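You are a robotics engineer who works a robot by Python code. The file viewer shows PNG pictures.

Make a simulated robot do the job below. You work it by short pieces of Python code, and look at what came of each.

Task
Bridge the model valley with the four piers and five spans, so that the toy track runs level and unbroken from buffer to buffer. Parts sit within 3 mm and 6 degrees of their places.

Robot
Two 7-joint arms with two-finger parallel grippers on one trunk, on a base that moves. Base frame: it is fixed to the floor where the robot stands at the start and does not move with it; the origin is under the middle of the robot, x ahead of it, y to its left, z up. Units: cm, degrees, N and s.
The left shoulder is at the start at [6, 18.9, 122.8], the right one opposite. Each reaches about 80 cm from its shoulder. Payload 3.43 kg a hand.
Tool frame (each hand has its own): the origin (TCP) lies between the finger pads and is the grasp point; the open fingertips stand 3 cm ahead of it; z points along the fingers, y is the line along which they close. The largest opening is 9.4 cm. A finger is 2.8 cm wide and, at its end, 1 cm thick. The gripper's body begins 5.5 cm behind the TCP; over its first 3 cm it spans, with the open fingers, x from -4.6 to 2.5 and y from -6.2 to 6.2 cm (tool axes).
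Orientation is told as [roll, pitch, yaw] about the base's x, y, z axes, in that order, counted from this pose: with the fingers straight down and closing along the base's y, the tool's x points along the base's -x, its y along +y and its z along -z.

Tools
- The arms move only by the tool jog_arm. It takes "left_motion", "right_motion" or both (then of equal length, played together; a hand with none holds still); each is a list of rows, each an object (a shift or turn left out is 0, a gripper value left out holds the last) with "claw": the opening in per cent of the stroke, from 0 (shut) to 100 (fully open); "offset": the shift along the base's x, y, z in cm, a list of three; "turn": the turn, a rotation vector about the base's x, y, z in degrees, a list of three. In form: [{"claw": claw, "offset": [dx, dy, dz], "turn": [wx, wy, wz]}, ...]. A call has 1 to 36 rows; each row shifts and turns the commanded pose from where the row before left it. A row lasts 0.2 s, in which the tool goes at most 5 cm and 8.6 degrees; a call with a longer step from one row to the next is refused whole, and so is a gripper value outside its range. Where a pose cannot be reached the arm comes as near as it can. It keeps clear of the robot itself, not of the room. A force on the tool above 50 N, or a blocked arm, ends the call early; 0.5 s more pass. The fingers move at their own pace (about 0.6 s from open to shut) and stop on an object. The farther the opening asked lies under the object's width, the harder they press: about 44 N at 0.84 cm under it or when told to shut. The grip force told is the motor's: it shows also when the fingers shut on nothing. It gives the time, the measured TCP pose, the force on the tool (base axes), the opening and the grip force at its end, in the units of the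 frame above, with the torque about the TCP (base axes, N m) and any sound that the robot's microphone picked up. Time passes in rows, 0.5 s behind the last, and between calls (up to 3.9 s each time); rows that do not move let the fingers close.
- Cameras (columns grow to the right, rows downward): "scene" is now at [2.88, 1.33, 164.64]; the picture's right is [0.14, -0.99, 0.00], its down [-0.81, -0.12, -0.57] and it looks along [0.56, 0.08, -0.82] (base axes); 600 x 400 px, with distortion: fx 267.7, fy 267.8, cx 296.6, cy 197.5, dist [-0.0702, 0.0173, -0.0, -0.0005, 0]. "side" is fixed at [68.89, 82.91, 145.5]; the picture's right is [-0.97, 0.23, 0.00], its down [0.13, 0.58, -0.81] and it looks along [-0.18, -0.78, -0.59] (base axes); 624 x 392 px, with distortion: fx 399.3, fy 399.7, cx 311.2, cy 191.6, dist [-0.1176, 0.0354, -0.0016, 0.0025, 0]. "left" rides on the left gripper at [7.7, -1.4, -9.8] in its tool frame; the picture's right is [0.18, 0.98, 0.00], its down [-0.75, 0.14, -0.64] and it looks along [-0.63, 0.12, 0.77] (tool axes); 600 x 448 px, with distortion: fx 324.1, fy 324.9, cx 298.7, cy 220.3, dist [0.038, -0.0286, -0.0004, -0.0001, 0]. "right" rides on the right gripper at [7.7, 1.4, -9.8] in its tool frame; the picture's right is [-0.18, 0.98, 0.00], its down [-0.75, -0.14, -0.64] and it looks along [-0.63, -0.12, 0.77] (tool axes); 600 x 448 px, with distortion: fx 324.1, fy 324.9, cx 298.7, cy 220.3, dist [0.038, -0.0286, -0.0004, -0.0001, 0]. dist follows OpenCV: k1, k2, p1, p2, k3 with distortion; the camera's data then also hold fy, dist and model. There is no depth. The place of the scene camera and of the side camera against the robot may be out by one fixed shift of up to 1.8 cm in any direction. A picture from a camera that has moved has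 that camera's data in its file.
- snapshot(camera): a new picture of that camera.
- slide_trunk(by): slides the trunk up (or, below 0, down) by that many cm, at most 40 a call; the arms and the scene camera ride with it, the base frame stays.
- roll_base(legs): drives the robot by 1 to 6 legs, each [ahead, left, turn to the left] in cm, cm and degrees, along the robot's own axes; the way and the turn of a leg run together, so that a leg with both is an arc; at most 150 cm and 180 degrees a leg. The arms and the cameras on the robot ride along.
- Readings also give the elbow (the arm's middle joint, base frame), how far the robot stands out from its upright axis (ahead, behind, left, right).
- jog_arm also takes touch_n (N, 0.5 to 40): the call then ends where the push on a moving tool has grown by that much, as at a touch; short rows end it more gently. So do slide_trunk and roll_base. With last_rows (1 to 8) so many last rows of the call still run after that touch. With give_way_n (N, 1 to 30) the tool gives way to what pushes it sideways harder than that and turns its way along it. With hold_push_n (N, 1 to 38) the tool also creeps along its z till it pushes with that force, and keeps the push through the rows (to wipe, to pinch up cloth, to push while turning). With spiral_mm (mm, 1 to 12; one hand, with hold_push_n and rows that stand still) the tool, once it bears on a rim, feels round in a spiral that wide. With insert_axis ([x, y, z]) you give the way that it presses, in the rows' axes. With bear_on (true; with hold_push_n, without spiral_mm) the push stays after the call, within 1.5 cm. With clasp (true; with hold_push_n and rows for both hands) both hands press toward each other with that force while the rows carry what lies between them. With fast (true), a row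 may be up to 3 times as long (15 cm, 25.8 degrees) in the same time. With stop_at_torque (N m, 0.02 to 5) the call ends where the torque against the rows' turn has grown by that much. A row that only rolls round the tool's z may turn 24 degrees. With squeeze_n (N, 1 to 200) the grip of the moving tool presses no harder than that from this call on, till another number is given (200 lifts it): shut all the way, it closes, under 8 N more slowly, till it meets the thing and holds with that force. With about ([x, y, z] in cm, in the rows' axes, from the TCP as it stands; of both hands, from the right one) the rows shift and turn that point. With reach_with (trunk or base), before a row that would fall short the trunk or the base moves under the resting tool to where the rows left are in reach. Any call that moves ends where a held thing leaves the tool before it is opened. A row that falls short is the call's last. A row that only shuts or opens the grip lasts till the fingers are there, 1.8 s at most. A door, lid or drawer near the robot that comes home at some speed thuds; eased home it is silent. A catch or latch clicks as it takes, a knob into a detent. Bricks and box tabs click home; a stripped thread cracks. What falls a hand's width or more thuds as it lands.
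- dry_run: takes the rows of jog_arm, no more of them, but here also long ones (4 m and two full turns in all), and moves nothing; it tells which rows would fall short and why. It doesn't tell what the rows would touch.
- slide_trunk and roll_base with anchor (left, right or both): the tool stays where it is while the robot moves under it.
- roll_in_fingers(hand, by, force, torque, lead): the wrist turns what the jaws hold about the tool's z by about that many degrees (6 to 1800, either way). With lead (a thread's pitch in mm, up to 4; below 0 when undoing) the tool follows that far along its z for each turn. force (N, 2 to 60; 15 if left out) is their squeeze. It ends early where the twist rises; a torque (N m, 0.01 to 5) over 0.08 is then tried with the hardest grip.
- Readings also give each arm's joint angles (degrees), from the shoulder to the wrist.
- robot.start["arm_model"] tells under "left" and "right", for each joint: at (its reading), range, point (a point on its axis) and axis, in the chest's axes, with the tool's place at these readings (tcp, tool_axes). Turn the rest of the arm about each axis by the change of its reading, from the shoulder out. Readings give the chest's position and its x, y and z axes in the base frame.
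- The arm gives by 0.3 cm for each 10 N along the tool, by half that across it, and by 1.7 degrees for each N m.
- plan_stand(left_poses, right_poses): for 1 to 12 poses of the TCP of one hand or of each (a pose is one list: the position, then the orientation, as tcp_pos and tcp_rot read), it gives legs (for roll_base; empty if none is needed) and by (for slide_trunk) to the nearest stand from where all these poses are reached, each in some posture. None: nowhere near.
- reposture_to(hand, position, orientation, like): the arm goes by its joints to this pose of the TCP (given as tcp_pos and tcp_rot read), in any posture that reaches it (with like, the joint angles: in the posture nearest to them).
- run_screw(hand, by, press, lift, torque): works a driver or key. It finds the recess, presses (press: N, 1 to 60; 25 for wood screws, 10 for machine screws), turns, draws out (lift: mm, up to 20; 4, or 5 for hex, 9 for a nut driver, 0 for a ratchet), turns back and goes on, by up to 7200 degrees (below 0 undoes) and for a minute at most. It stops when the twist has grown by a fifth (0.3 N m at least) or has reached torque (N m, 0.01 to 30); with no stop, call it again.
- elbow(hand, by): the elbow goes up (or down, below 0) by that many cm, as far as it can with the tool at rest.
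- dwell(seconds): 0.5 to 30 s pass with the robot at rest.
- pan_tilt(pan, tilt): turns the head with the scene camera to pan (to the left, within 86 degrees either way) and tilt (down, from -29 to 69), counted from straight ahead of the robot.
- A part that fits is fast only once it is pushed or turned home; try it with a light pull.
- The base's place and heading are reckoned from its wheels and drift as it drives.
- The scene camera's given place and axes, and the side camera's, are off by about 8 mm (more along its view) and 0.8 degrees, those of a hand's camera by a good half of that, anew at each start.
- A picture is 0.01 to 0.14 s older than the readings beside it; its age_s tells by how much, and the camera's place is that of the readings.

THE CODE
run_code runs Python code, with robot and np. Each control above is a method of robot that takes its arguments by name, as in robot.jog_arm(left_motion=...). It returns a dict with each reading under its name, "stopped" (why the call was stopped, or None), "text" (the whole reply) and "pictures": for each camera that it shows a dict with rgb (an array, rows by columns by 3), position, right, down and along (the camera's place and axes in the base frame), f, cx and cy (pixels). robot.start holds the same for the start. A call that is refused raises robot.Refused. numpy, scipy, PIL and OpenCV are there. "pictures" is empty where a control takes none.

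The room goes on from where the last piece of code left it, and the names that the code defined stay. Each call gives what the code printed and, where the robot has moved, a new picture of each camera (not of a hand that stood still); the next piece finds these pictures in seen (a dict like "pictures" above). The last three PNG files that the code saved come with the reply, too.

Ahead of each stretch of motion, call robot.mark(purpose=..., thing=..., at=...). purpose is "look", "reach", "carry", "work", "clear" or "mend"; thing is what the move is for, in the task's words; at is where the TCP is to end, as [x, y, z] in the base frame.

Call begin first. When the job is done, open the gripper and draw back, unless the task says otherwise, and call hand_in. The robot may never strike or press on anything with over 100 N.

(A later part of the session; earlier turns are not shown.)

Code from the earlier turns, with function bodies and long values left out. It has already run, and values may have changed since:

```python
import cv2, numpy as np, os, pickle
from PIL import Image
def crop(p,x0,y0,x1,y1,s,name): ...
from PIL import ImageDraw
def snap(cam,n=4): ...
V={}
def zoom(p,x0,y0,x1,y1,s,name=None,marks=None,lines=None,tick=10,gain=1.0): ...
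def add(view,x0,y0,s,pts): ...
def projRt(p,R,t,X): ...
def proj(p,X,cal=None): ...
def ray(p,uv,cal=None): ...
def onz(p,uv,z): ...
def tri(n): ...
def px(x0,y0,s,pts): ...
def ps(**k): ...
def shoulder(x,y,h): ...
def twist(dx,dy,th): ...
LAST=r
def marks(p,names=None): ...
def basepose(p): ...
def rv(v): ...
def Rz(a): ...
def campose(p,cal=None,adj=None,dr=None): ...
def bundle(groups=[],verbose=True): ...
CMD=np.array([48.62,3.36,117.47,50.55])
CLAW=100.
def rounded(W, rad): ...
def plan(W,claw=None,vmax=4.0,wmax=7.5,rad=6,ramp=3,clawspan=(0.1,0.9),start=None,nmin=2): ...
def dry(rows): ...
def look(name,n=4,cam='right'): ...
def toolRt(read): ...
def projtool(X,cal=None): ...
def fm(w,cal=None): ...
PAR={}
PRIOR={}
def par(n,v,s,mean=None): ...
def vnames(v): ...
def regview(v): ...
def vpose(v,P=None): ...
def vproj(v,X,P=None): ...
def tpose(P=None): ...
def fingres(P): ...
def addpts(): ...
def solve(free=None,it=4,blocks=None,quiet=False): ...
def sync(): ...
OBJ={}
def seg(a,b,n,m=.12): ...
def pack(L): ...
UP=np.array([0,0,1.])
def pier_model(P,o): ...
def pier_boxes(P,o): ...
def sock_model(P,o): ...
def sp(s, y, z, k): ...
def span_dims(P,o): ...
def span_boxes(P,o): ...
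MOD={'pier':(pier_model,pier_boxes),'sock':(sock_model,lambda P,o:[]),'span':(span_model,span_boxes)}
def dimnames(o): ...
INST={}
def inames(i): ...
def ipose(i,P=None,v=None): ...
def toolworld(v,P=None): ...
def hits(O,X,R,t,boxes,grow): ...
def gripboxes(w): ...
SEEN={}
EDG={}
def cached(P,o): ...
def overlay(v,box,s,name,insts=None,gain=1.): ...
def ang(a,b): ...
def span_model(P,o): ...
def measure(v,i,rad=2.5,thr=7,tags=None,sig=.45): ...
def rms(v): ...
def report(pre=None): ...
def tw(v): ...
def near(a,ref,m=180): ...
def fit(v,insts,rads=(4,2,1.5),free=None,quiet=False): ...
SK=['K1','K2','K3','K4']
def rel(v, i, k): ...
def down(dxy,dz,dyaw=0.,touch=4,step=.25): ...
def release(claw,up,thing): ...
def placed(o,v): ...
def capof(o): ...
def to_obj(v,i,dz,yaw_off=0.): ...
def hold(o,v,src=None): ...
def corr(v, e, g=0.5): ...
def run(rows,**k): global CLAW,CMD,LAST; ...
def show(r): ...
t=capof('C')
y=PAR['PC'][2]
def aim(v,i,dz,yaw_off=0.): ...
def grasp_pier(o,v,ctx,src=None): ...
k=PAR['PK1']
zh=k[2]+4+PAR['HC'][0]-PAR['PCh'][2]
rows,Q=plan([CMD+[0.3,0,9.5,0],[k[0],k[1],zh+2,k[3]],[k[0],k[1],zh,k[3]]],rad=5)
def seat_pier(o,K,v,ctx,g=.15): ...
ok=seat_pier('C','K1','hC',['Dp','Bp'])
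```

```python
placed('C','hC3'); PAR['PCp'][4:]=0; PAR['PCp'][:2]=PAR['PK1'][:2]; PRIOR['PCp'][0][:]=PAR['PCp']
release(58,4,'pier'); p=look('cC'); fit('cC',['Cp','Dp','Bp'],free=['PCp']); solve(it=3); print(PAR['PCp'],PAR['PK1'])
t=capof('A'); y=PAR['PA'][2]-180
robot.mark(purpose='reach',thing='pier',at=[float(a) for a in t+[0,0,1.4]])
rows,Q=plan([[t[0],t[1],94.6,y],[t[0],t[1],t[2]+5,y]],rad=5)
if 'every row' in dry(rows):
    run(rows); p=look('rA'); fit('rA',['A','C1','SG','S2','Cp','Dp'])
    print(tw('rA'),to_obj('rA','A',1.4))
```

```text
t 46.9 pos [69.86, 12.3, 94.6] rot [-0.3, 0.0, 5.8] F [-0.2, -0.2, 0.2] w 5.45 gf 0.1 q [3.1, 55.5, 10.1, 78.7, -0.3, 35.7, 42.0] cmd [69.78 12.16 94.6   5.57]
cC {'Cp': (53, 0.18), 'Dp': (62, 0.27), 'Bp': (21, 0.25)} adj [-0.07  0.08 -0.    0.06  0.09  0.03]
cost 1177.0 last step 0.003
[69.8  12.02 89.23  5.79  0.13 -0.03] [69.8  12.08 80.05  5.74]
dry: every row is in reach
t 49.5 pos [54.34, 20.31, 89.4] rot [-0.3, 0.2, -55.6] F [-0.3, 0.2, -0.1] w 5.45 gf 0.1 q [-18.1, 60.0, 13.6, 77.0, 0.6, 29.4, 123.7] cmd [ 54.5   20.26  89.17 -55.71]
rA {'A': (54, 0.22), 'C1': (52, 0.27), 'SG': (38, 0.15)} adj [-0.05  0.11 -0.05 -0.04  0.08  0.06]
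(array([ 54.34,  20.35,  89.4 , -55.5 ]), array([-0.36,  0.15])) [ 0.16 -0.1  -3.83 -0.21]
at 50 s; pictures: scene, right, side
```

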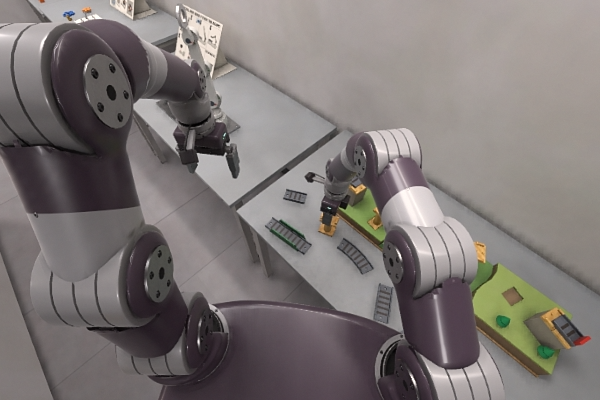

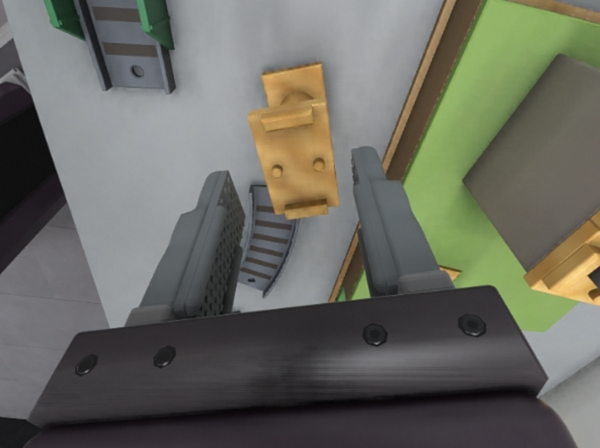

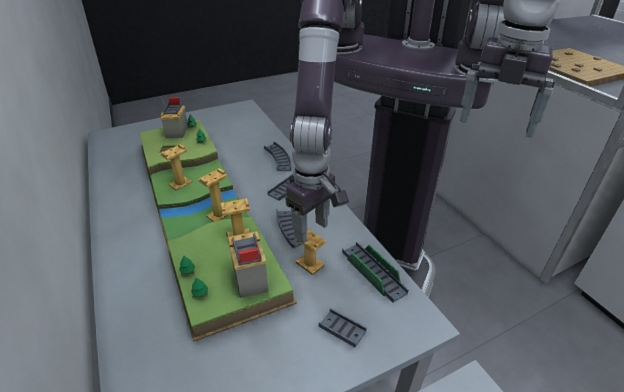

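```python
ok=grasp_pier('A','rA',['C1','SG','S2'])
k=PAR['PK4']; zh=k[2]+4+PAR['HA'][0]-PAR['PAh'][2]; print(k,zh)
rows,Q=plan([CMD+[0.3,-.5,9,0],[64,-3,100,-38],[78,-23,100,-18],[k[0],k[1],zh+3.5,k[3]],[k[0],k[1],zh,k[3]]],rad=6)
print(len(rows))
if ok and 'every row' in dry(rows):
    robot.mark(purpose='carry',thing='pier',at=[float(k[0]),float(k[1]),float(zh-4.5)])
    run(rows); p=look('hA'); fit('hA',['Ah','K4','Bp']); solve(it=3); print(tw('hA'),PAR['PAh'],PAR['PK4']); e,dy=rel('hA','Ah','K4')
    overlay('hA',(220,20,380,170),5,'a.png')
```

```text
t 50.6 pos [54.45, 20.32, 85.6] rot [-0.4, 0.1, -56.0] F [-0.1, 0.6, -0.6] w 5.45 gf 0.1 q [-18.0, 65.9, 14.0, 72.7, 0.6, 27.5, 124.0] cmd [ 54.5   20.23  85.58 -55.92]
rA2 {'A': (55, 0.49), 'C1': (29, 0.15), 'SG': (37, 0.22)} adj [-0.03  0.22 -0.07  0.08 -0.02 -0.  ]
cap - tcp [ 0.02  0.08 -0.01] 0.061568807870344244
t 52.1 pos [54.46, 20.34, 85.63] rot [-0.3, -0.2, -56.0] F [1.4, -0.6, -0.2] w 3.69 gf 22.1 q [-18.1, 65.9, 13.9, 72.6, 0.2, 27.7, 124.5] cmd [ 54.5   20.23  85.58 -55.92]
gA {'C1': (20, 0.49), 'SG': (37, 0.18)} adj [-0.04 -0.04 -0.    0.02  0.04  0.02]
gA {'C1': (13, 0.09), 'SG': (37, 0.17), 'Ah': (44, 0.15)} adj [-0.04 -0.04  0.    0.01  0.04  0.02]
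[   0.04   -0.03   -1.44 -179.87    0.79   -0.37]
[ 88.72 -30.85  81.42  -9.16] 95.19519513559068
21
dry: every row is in reach
t 57.4 pos [88.72, -30.7, 95.08] rot [-0.3, 0.1, -9.1] F [-0.3, 0.3, 0.3] w 3.69 gf 21.6 q [59.1, 61.1, 9.0, 65.2, -0.3, 44.6, 0.8] cmd [ 88.72 -30.85  95.2   -9.16]
hA {'Ah': (43, 0.19), 'K4': (14, 0.11)} adj [ 0.05 -0.03  0.01 -0.01 -0.01 -0.01]
cost 1263.7 last step 0.001
(array([ 88.71, -30.77,  95.15,  -9.08]), array([-0.2 , -0.05])) [   0.05   -0.03   -1.46 -179.87    0.81   -0.32] [ 88.72 -30.85  81.42  -9.16]
foot - socket (socket axes) [0.09 0.13 3.95] yaw 0.2 lean [-0.36 -0.61]
at 57 s; pictures: scene, right, side, a.png
```

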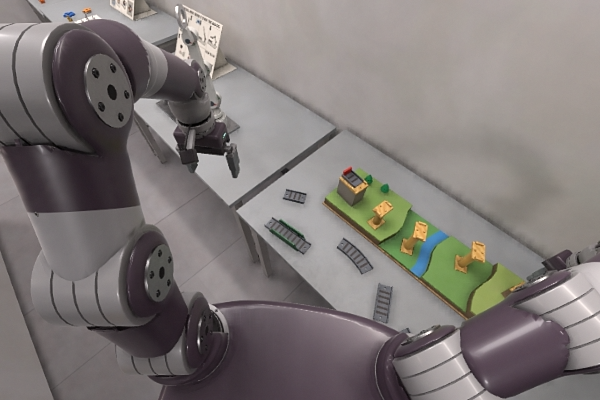

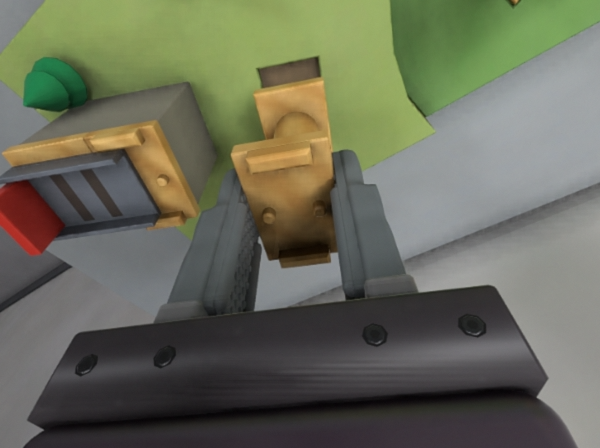

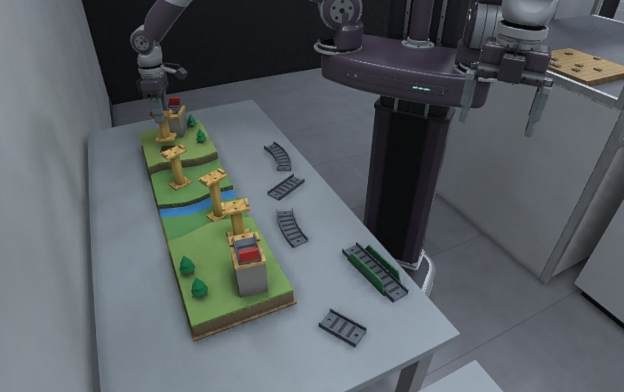

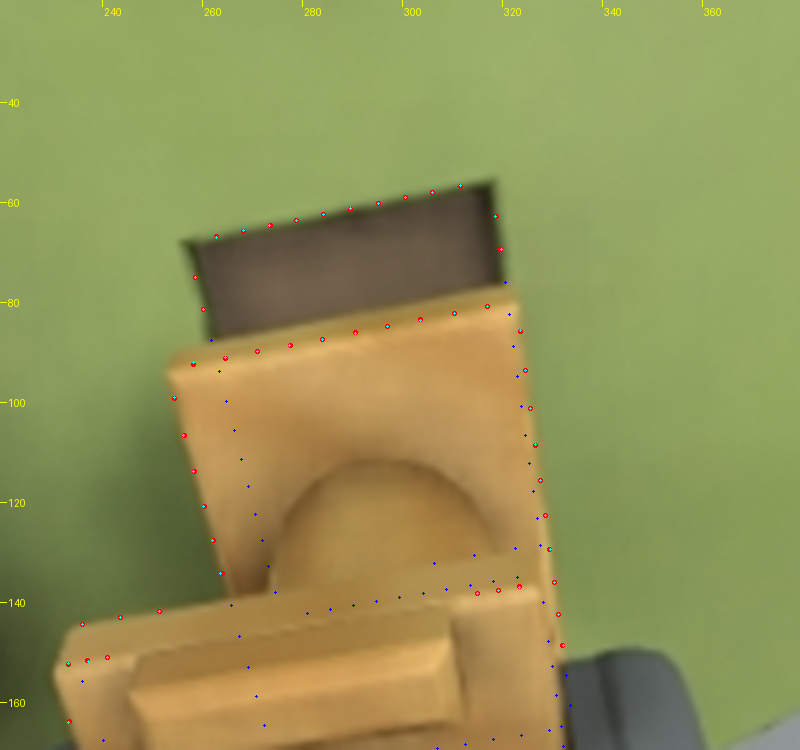

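```python
zoom(V['hA'],0,70,240,270,6,'a.png')
zoom(V['hC'],420,0,600,200,6,'b.png')
zc=89.23
print('R',onz(V['hA'],[(157,121),(198,215),(3,153),(163,182)],zc))
print('L',onz(V['hC'],[(484,58),(469,176),(497,126)],zc))
```

```text
R [[ 84.62 -36.55  89.23]
 [ 90.49 -37.78  89.23]
 [ 83.37 -45.25  89.23]
 [ 87.74 -38.38  89.23]]
L [[65.68 21.02 89.23]
 [71.83 21.88 89.23]
 [68.95 22.54 89.23]]
at 57 s; pictures: a.png, b.png
```

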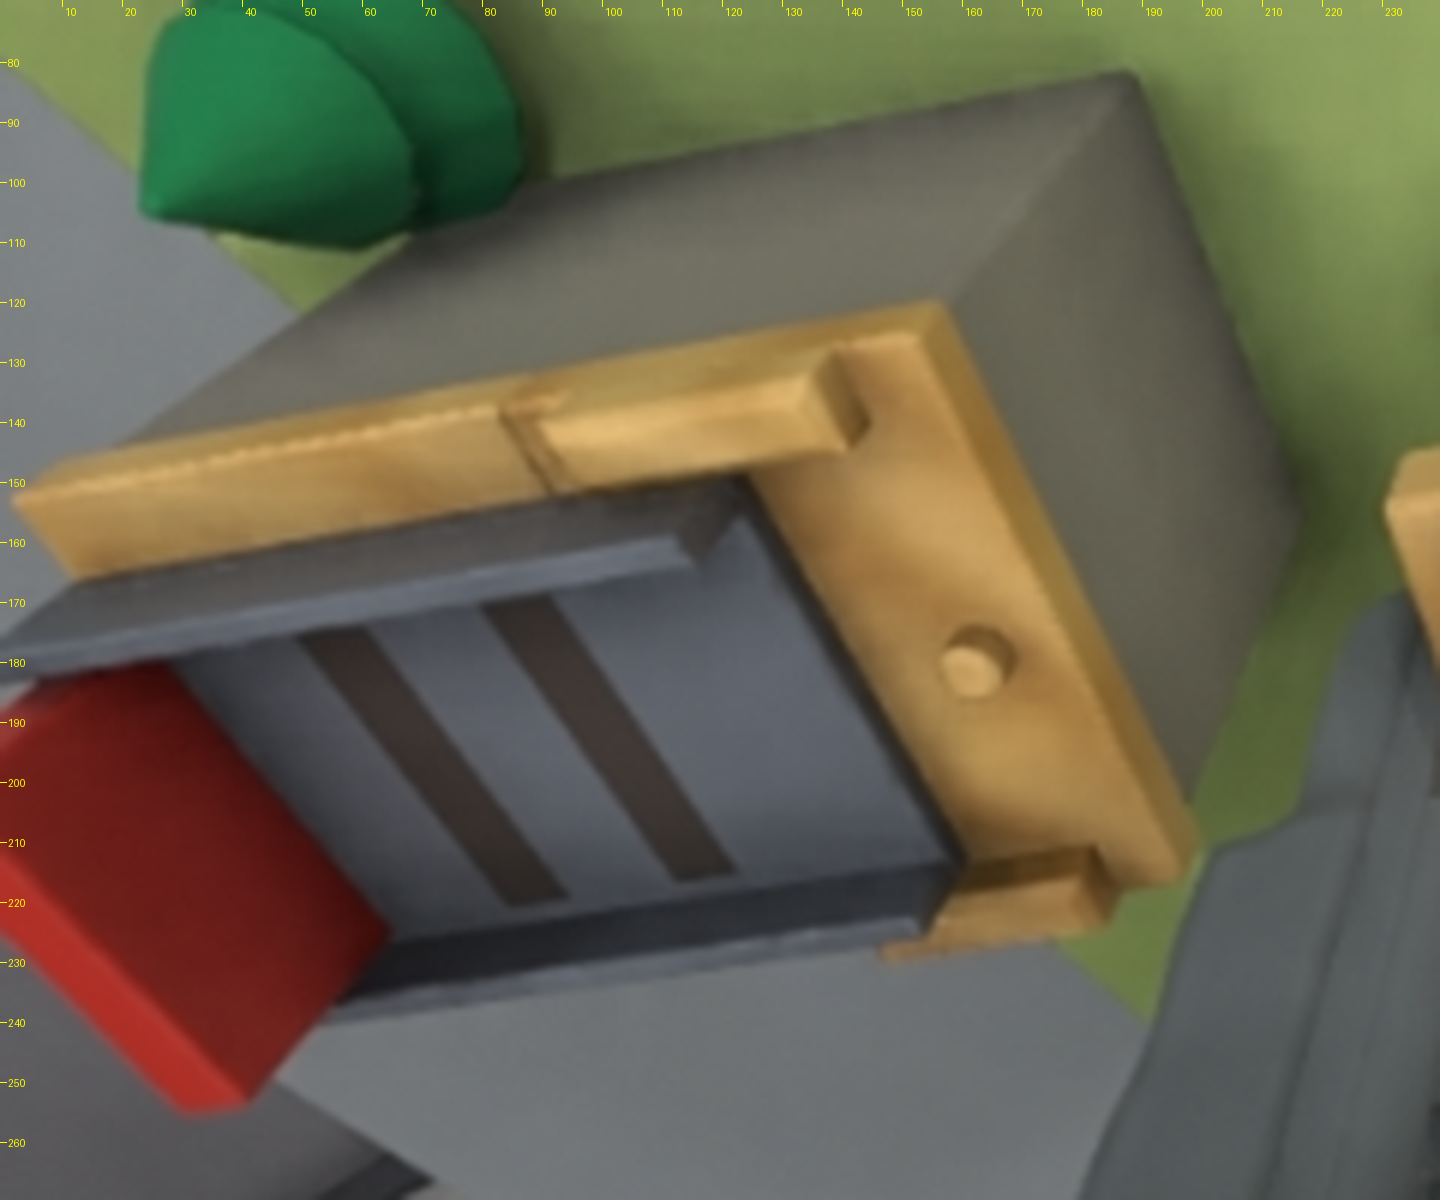

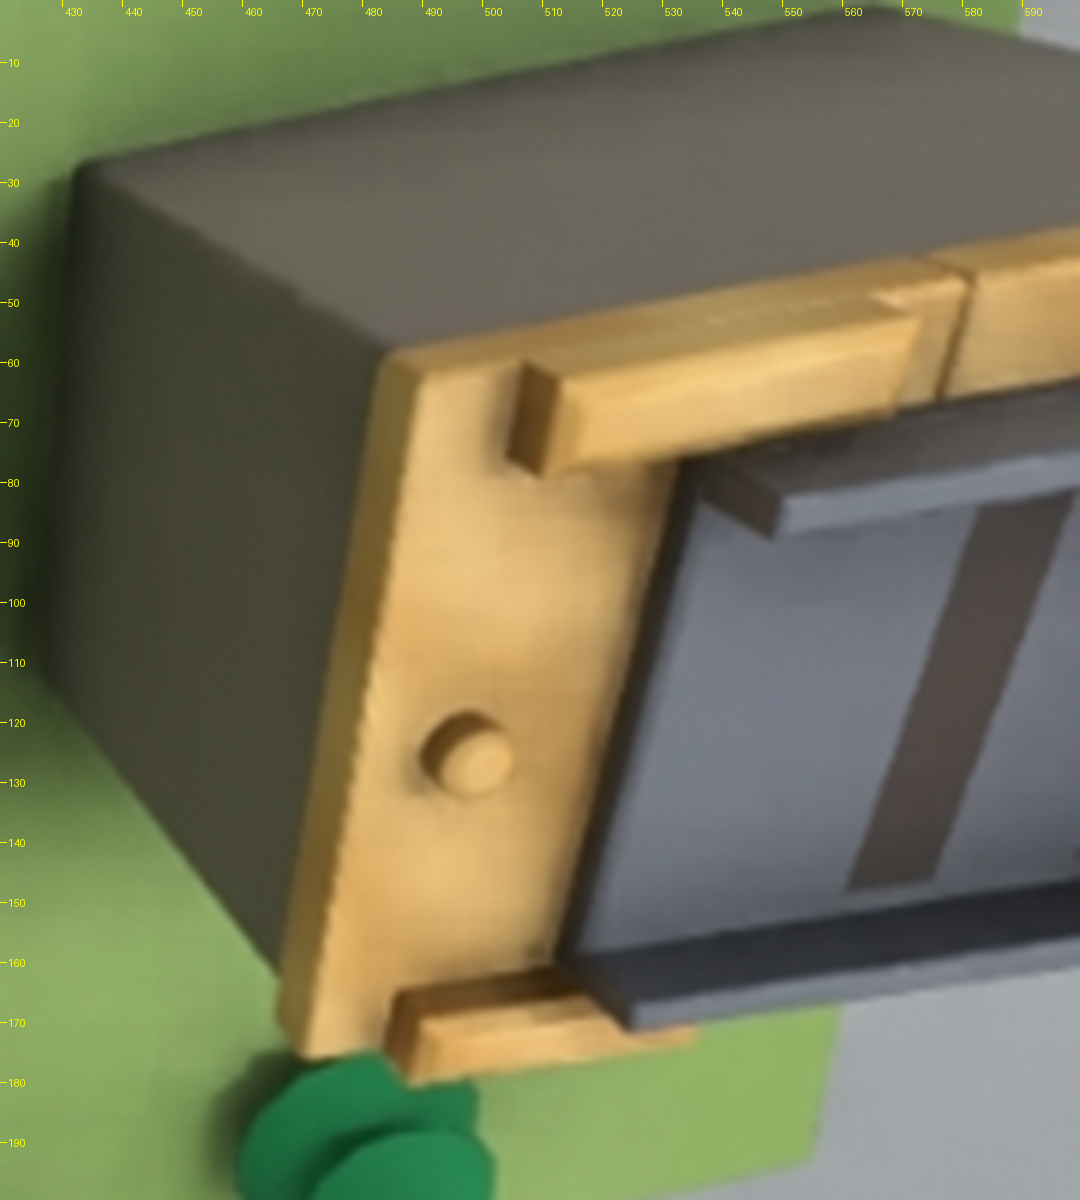

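```python
par('dab',[2.35,4.1,.06,2.85,1.75],[.3,.3,.1,.2,.2])  # sleeper 1, sleeper 2, stub end, pillar half width, pillar front
def ab_model(P,o):
    a,b,tc=P['dpier'][:3]; w,rt,rh,dz,sw,sl,he,hr=P['dspan']; s1,s2,se,pw,pf=P['dab']; H=P['H'+o][0]; L=[]
    Y=np.array([0,1.,0])
    L.append((*seg([-a,b,0],[a,b,0],12,.06),UP,Y,'capL')); L.append((*seg([-a,b,-tc],[a,b,-tc],12,.06),-UP,Y,'capLb'))
    L.append((*seg([-w,-se,0],[w,-se,0],8,.1),-UP,Y,'railB'))
    L.append((*seg([-pw,pf,-H],[pw,pf,-H],8,.1),-UP,Y,'base'))
    for s in(-1,1):
        L.append((*seg([s*a,b,-tc],[s*a,-5.5,-tc],12,.05),-UP,[s,0,0],'capLb'))
        L.append((*seg([s*a,1.42,0],[s*a,b-.15,0],3,0),UP,[s,0,0],'capS'))
        L.append((*seg([s*pw,pf,-H],[s*pw,-2,-H],8,.1),-UP,[s,0,0],'base'))
        for y in(s1,s2): L.append((*seg([-sl+.35,-y+s*sw,dz],[sl-.35,-y+s*sw,dz],4,0),UP,s*Y,'slp'))
        L.append((*seg([s*(w-rt),-.4,rh],[s*(w-rt),-4.5,rh],8,0),UP,[-s,0,0],'railIt'))
        L.append((*seg([s*(w-rt),-.4,dz],[s*(w-rt),-4.5,dz],8,0),-UP,[-s,0,0],'railIb'))
        L.append((*seg([s*w,-.4,rh],[s*w,-4.5,rh],8,0),UP,[s,0,0],'railT'))
    return pack(L)
def ab_boxes(P,o):
    a,b,tc=P['dpier'][:3]; w,rt,rh,dz=P['dspan'][:4]; pw,pf=P['dab'][3:]; H=P['H'+o][0]
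    return [([-a,-7,-tc],[a,b,0]),([-pw,-7,-H],[pw,pf,-tc]),([2.3,-1.3,0],[a,1.3,.55]),([-a,-1.3,0],[-2.3,1.3,.55]),([-w,-7,0],[w,-.1,dz]),([-w,-7,0],[-w+rt,-.1,rh]),([w-rt,-7,0],[w,-.1,rh]),([-w,-7,0],[w,-6,3])]
MOD['ab']=(ab_model,ab_boxes)
def dimnames(o):
    t=OBJ[o]['type']; return {'pier':['dpier','H'+o],'sock':['dsock'],'span':['dspan','L'+o],'ab':['dpier','dspan','dab','H'+o]}.get(t,[])
c=onz(V['hA'],px(0,70,6,[(920,335),(1180,882)]),zc); y=ang(c[0],c[1]); print(c,y,np.linalg.norm(c[0]-c[1]))
OBJ['R']=dict(type='ab'); INST['R']=('R','free'); par('HR',[zc-81.42],.1); par('PR',[*(c.mean(0)-Rz(y)@[0,1.9,0]),y],[1,1,.3,3])
c=onz(V['hC'],px(420,0,6,[(305,1058),(422,377)]),zc); y=ang(c[0],c[1]); print(c,y,np.linalg.norm(c[0]-c[1]))
OBJ['L']=dict(type='ab'); INST['L']=('L','free'); par('HL',[zc-80.05],.1); par('PL',[*(c.mean(0)-Rz(y)@[0,1.9,0]),y],[1,1,.3,3])
print(PAR['PR'],PAR['PL'])
for v in['hC','hC2','hC3','cC','right1','rA']: SEEN[v].append('L')
SEEN['hA'].append('R')
for rad in(4,2.5,1.5):
    for v in['hC','hC2','hC3','cC','right1','rA']: measure(v,'L',rad)
    measure('hA','R',rad)
    solve(free=['PL','PR','HL','HR','dab'],it=3,quiet=True)
solve(it=3)
print(PAR['PR'],PAR['PL'],PAR['dab'],PAR['HL'],PAR['HR'],rms('hA'),rms('hC'),rms('cC'))
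overlay('hA',(0,70,240,270),4,'a.png'); overlay('hC',(420,0,600,200),4,'b.png')
report(('cal_r','d','zt','H','L'))
```

```text
[[ 84.74 -36.87  89.23]
 [ 90.57 -37.95  89.23]] -10.430164765085445 5.925025846235499
[[71.83 21.96 89.23]
 [65.89 21.34 89.23]] -174.03156429659842 5.977477089329582
[ 87.31 -39.28  89.23 -10.43] [  68.66   23.54   89.23 -174.03]
cost 1381.7 last step 0.004
[ 87.3  -39.19  89.32  -9.38] [  68.61   23.4    89.38 -174.27] [2.43 4.22 0.13 2.83 1.61] [9.1] [7.75] {'Ah': (43, 0.19), 'K4': (14, 0.11), 'R': (97, 0.15)} {'Ch': (46, 0.28), 'K1': (14, 0.17), 'Dp': (68, 0.18), 'L': (76, 0.2)} {'Cp': (53, 0.17), 'Dp': (62, 0.22), 'Bp': (21, 0.24), 'L': (69, 0.21)}
cal_right [ 0.24 -0.56 -0.31  0.36  0.04  0.11] [0.02 0.04 0.05 0.03 0.05 0.05]
dr0 [-0.06 -0.    0.67] [0.12 0.12 0.09]
dr1 [0. 0. 0.] [0. 0. 0.]
dpier [2.98 1.88 0.67 2.69 2.   0.72] [0.   0.   0.   0.   0.   0.01]
dsock [2.77 2.07 0.5 ] [0.  0.  0.2]
dspan [2.17 0.27 1.34 0.5  0.34 1.7  1.04 0.32] [0.01 0.01 0.01 0.01 0.   0.01 0.01 0.01]
zt [75.83] [0.07]
HA [8.37] [0.02]
HB [11.12] [0.02]
HC [9.76] [0.02]
HD [12.55] [0.02]
LS1 [4.26 0.   1.85] [0.02 0.   0.02]
LS2 [5.66 0.   1.67] [0.01 0.   0.  ]
LSG [8.94 0.   1.88] [0.01 0.   0.  ]
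LC1 [ 6.74 29.64  1.76] [0.01 0.25 0.  ]
LC2 [ 8.23 45.84  1.96] [0.03 1.27 0.01]
dab [2.43 4.22 0.13 2.83 1.61] [0.01 0.02 0.01 0.01 0.02]
HR [7.75] [0.06]
HL [9.1] [0.03]
at 57 s; pictures: a.png, b.png
```

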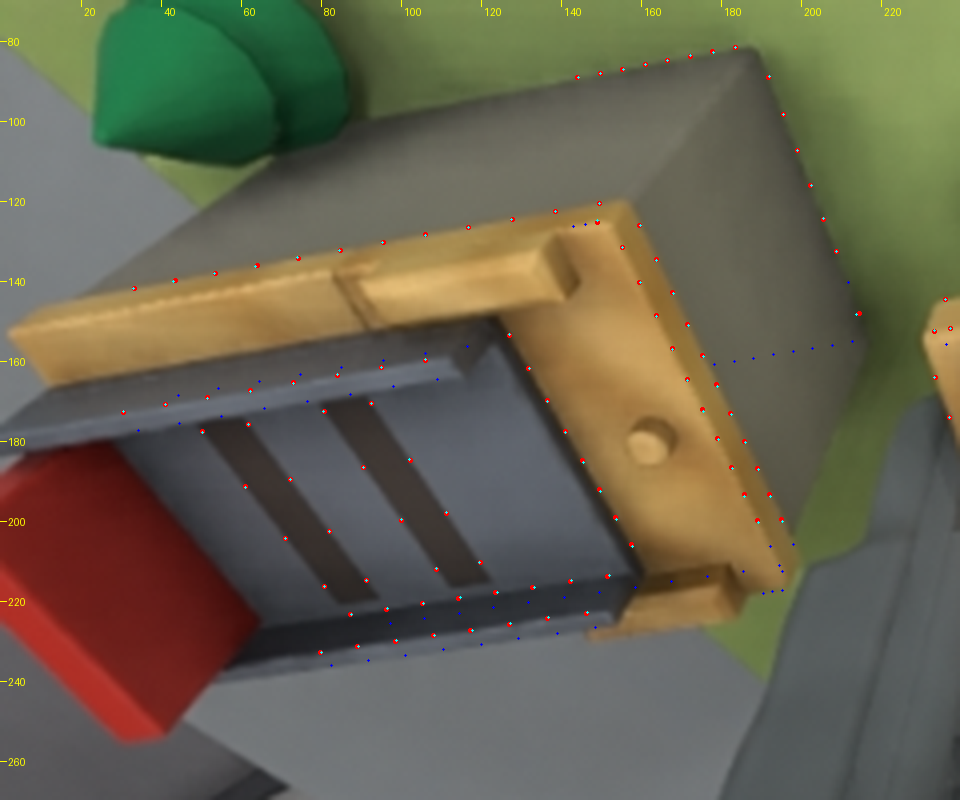

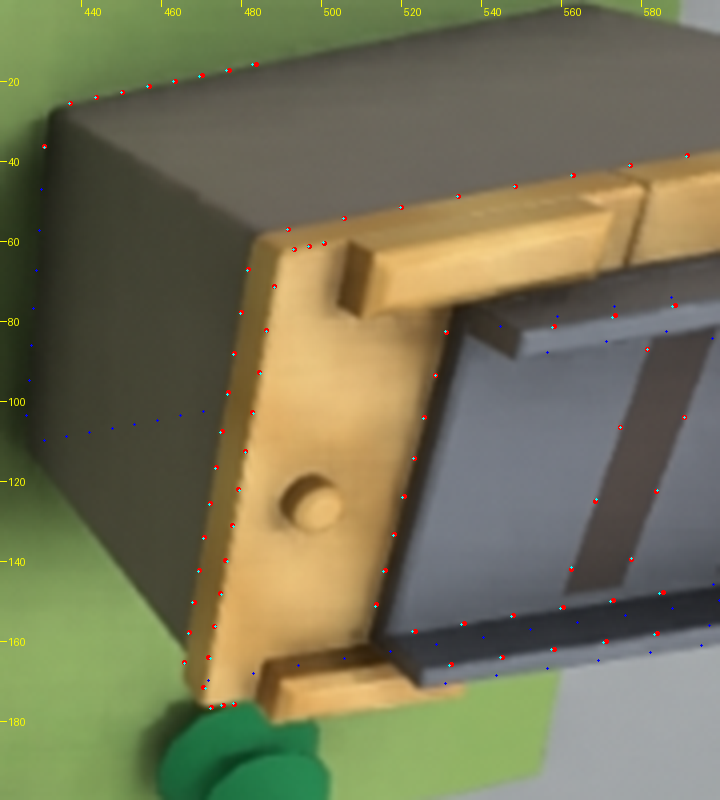

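```python
ok=seat_pier('A','K4','hA',['R','Bp']); print(ok)
```

```text
foot - socket (socket axes) [0.1  0.13 3.88] yaw 0.23 lean [-0.34 -0.62]
t 58.9 pos [88.27, -30.93, 91.53] rot [-0.3, 0.1, -9.1] F [0.1, 0.1, 0.3] w 3.69 gf 21.5 q [59.4, 65.5, 9.9, 62.9, -0.4, 41.7, 0.6] cmd [ 88.6  -30.91  91.63  -9.38]
hA2 {'Ah': (42, 0.13), 'K4': (5, 0.25), 'R': (88, 0.24), 'Bp': (4, 0.19)} adj [ 0.09  0.02  0.03 -0.01  0.06 -0.08]
(array([ 88.45, -30.96,  91.44,  -9.  ]), array([-0.23,  0.09]))
foot - socket (socket axes) [-0.14 -0.09  0.17] yaw 0.32 lean [-0.23 -0.61]
t 60.8 pos [88.55, -30.94, 90.64] rot [-0.1, 0.1, -9.2] F [0.5, 0.9, -1.2] w 3.69 gf 21.5 q [59.4, 67.0, 9.7, 61.5, -0.1, 41.8, 0.4] cmd [ 88.7  -30.86  90.64  -9.38]
  > stopped in row 6 (right hand): the force on the tool changed by as much as was asked; the commanded pose now lies on the row's line, as far along as the tool got
hA3 {'Ah': (41, 0.14), 'R': (88, 0.24), 'Bp': (3, 0.1)} adj [ 0.13 -0.08  0.01  0.09  0.06  0.07]
(array([ 88.65, -30.99,  90.69,  -9.08]), array([-0.07,  0.12])) [   0.05   -0.04   -1.47 -179.86    0.87   -0.32]
foot - socket (socket axes) [ 0.06 -0.06 -0.59] yaw 0.22 lean [-0.2 -0.8]
True
at 61 s; pictures: scene, right, side, a.png
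```

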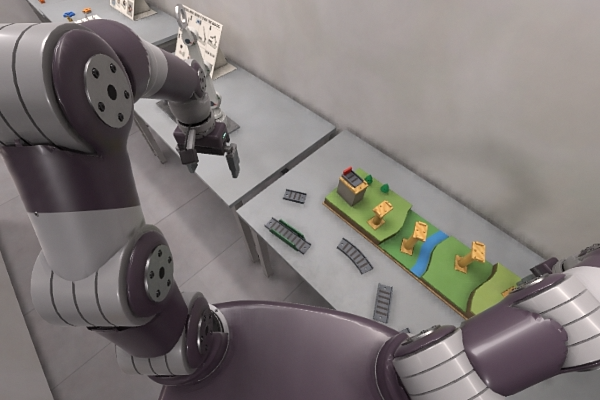

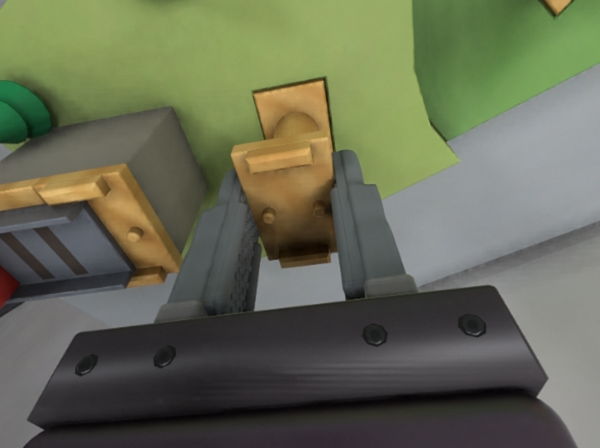

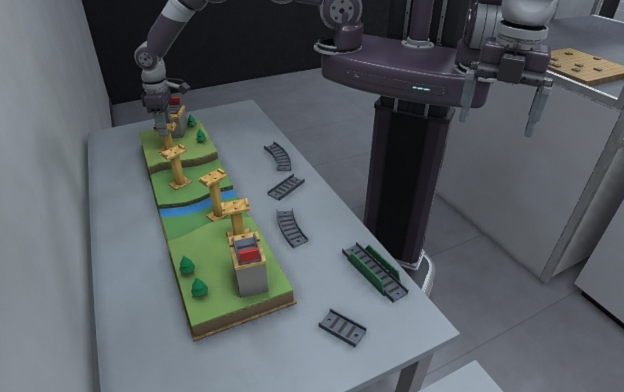

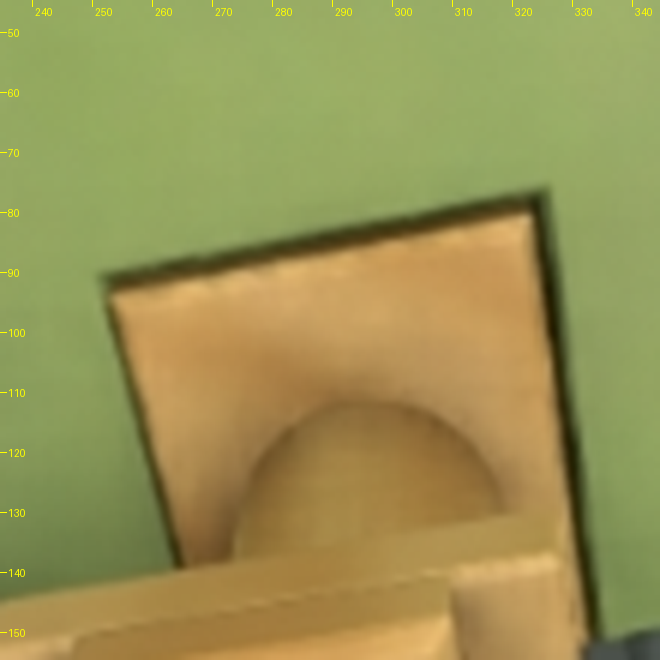

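```python
placed('A','hA3'); PAR['PAp'][4:]=0; PAR['PAp'][:2]=PAR['PK4'][:2]; PRIOR['PAp'][0][:]=PAR['PAp']
release(58,4,'pier'); p=look('cA'); fit('cA',['Ap','R','Bp'],free=['PAp']); solve(it=3)
for i in['L','Cp','Dp','Bp','Ap','R']: print(i,PAR['P'+i])
for k in SK: print(k,PAR['P'+k])
def ortho(views,z,x0,x1,y0,y1,s):
    xs=np.arange(x1,x0,-1/s); ys=np.arange(y1,y0,-1/s); Xg,Yg=np.meshgrid(xs,ys,indexing='ij'); Z=z(Xg,Yg) if callable(z) else np.full(Xg.shape,z)
    X=np.c_[Xg.ravel(),Yg.ravel(),Z.ravel()]; out=[]
    for v in views:
        R,O=vpose(v); Y=(X-O)@R; uv=vproj(v,X); ok=(Y[:,2]>3)&(np.abs(Y[:,0]/Y[:,2])<1)&(np.abs(Y[:,1]/Y[:,2])<.75)&(uv[:,0]>0)&(uv[:,0]<599)&(uv[:,1]>0)&(uv[:,1]<290)
        im=cv2.remap(V[v]['rgb'],uv[:,0].reshape(Xg.shape).astype('f4'),uv[:,1].reshape(Xg.shape).astype('f4'),cv2.INTER_LINEAR).astype(float)
        ok=ok.reshape(Xg.shape)&~((im.max(2)<105)&(np.ptp(im,axis=2)<14))&~(im[...,0]-im[...,2]>70)|((im[...,1]>im[...,0]+10)&ok.reshape(Xg.shape))
        im[~ok]=np.nan; out.append(im)
    import warnings
    with warnings.catch_warnings():
        warnings.simplefilter('ignore'); m=np.nan_to_num(np.nanmedian(out,0))
    im=Image.fromarray(m.astype(np.uint8)); d=ImageDraw.Draw(im)
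    for y in range(int(y0)+1,int(y1)+1):
        if y%2==0: d.text(((y1-y)*s+2,2),str(y),fill=(255,255,0)); d.line([(y1-y)*s,0,(y1-y)*s,10],fill=(255,255,0))
    for x in range(int(x0)+1,int(x1)+1):
        if x%2==0: d.text((2,(x1-x)*s),str(x),fill=(255,255,0))
    return im
vs=['right0','right1','hB','cB','hD','cD','hC','cC','hA','cA','rD','rD2']
ortho(vs,PAR['PK1'][2],58,90,-2,38,25).save('a.png')
ortho(vs,PAR['PK3'][2],64,94,-24,6,30).save('b.png')
ortho(vs,PAR['PK4'][2],70,102,-52,-12,25).save('c.png')
```

```text
t 62.5 pos [88.46, -30.85, 94.8] rot [-0.1, 0.1, -9.2] F [0.0, -0.5, -0.1] w 5.41 gf 0.0 q [59.3, 61.2, 9.6, 65.1, -0.2, 44.1, 0.5] cmd [ 88.7  -30.86  94.64  -9.38]
cA {'Ap': (53, 0.16), 'R': (97, 0.13)} adj [ 0.08 -0.04  0.03  0.03 -0.02 -0.03]
cost 1439.7 last step 0.002
L [  68.62   23.4    89.38 -174.3 ]
Cp [69.77 11.97 89.21  5.78  0.14 -0.08]
Dp [74.47 -0.52 89.26 35.71 -0.17 -0.17]
Bp [ 84.95 -15.15  89.22  35.72  -0.11  -0.09]
Ap [ 88.71 -30.93  89.14 170.83  -0.    -0.1 ]
R [ 87.27 -39.18  89.31  -9.29]
K1 [69.78 12.03 80.1   5.7 ]
K2 [74.5  -0.57 77.31 35.68]
K3 [ 84.98 -15.19  78.69  35.66]
K4 [ 88.68 -30.84  81.45  -9.18]
at 62 s; pictures: scene, right, side, a.png, b.png, c.png
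```

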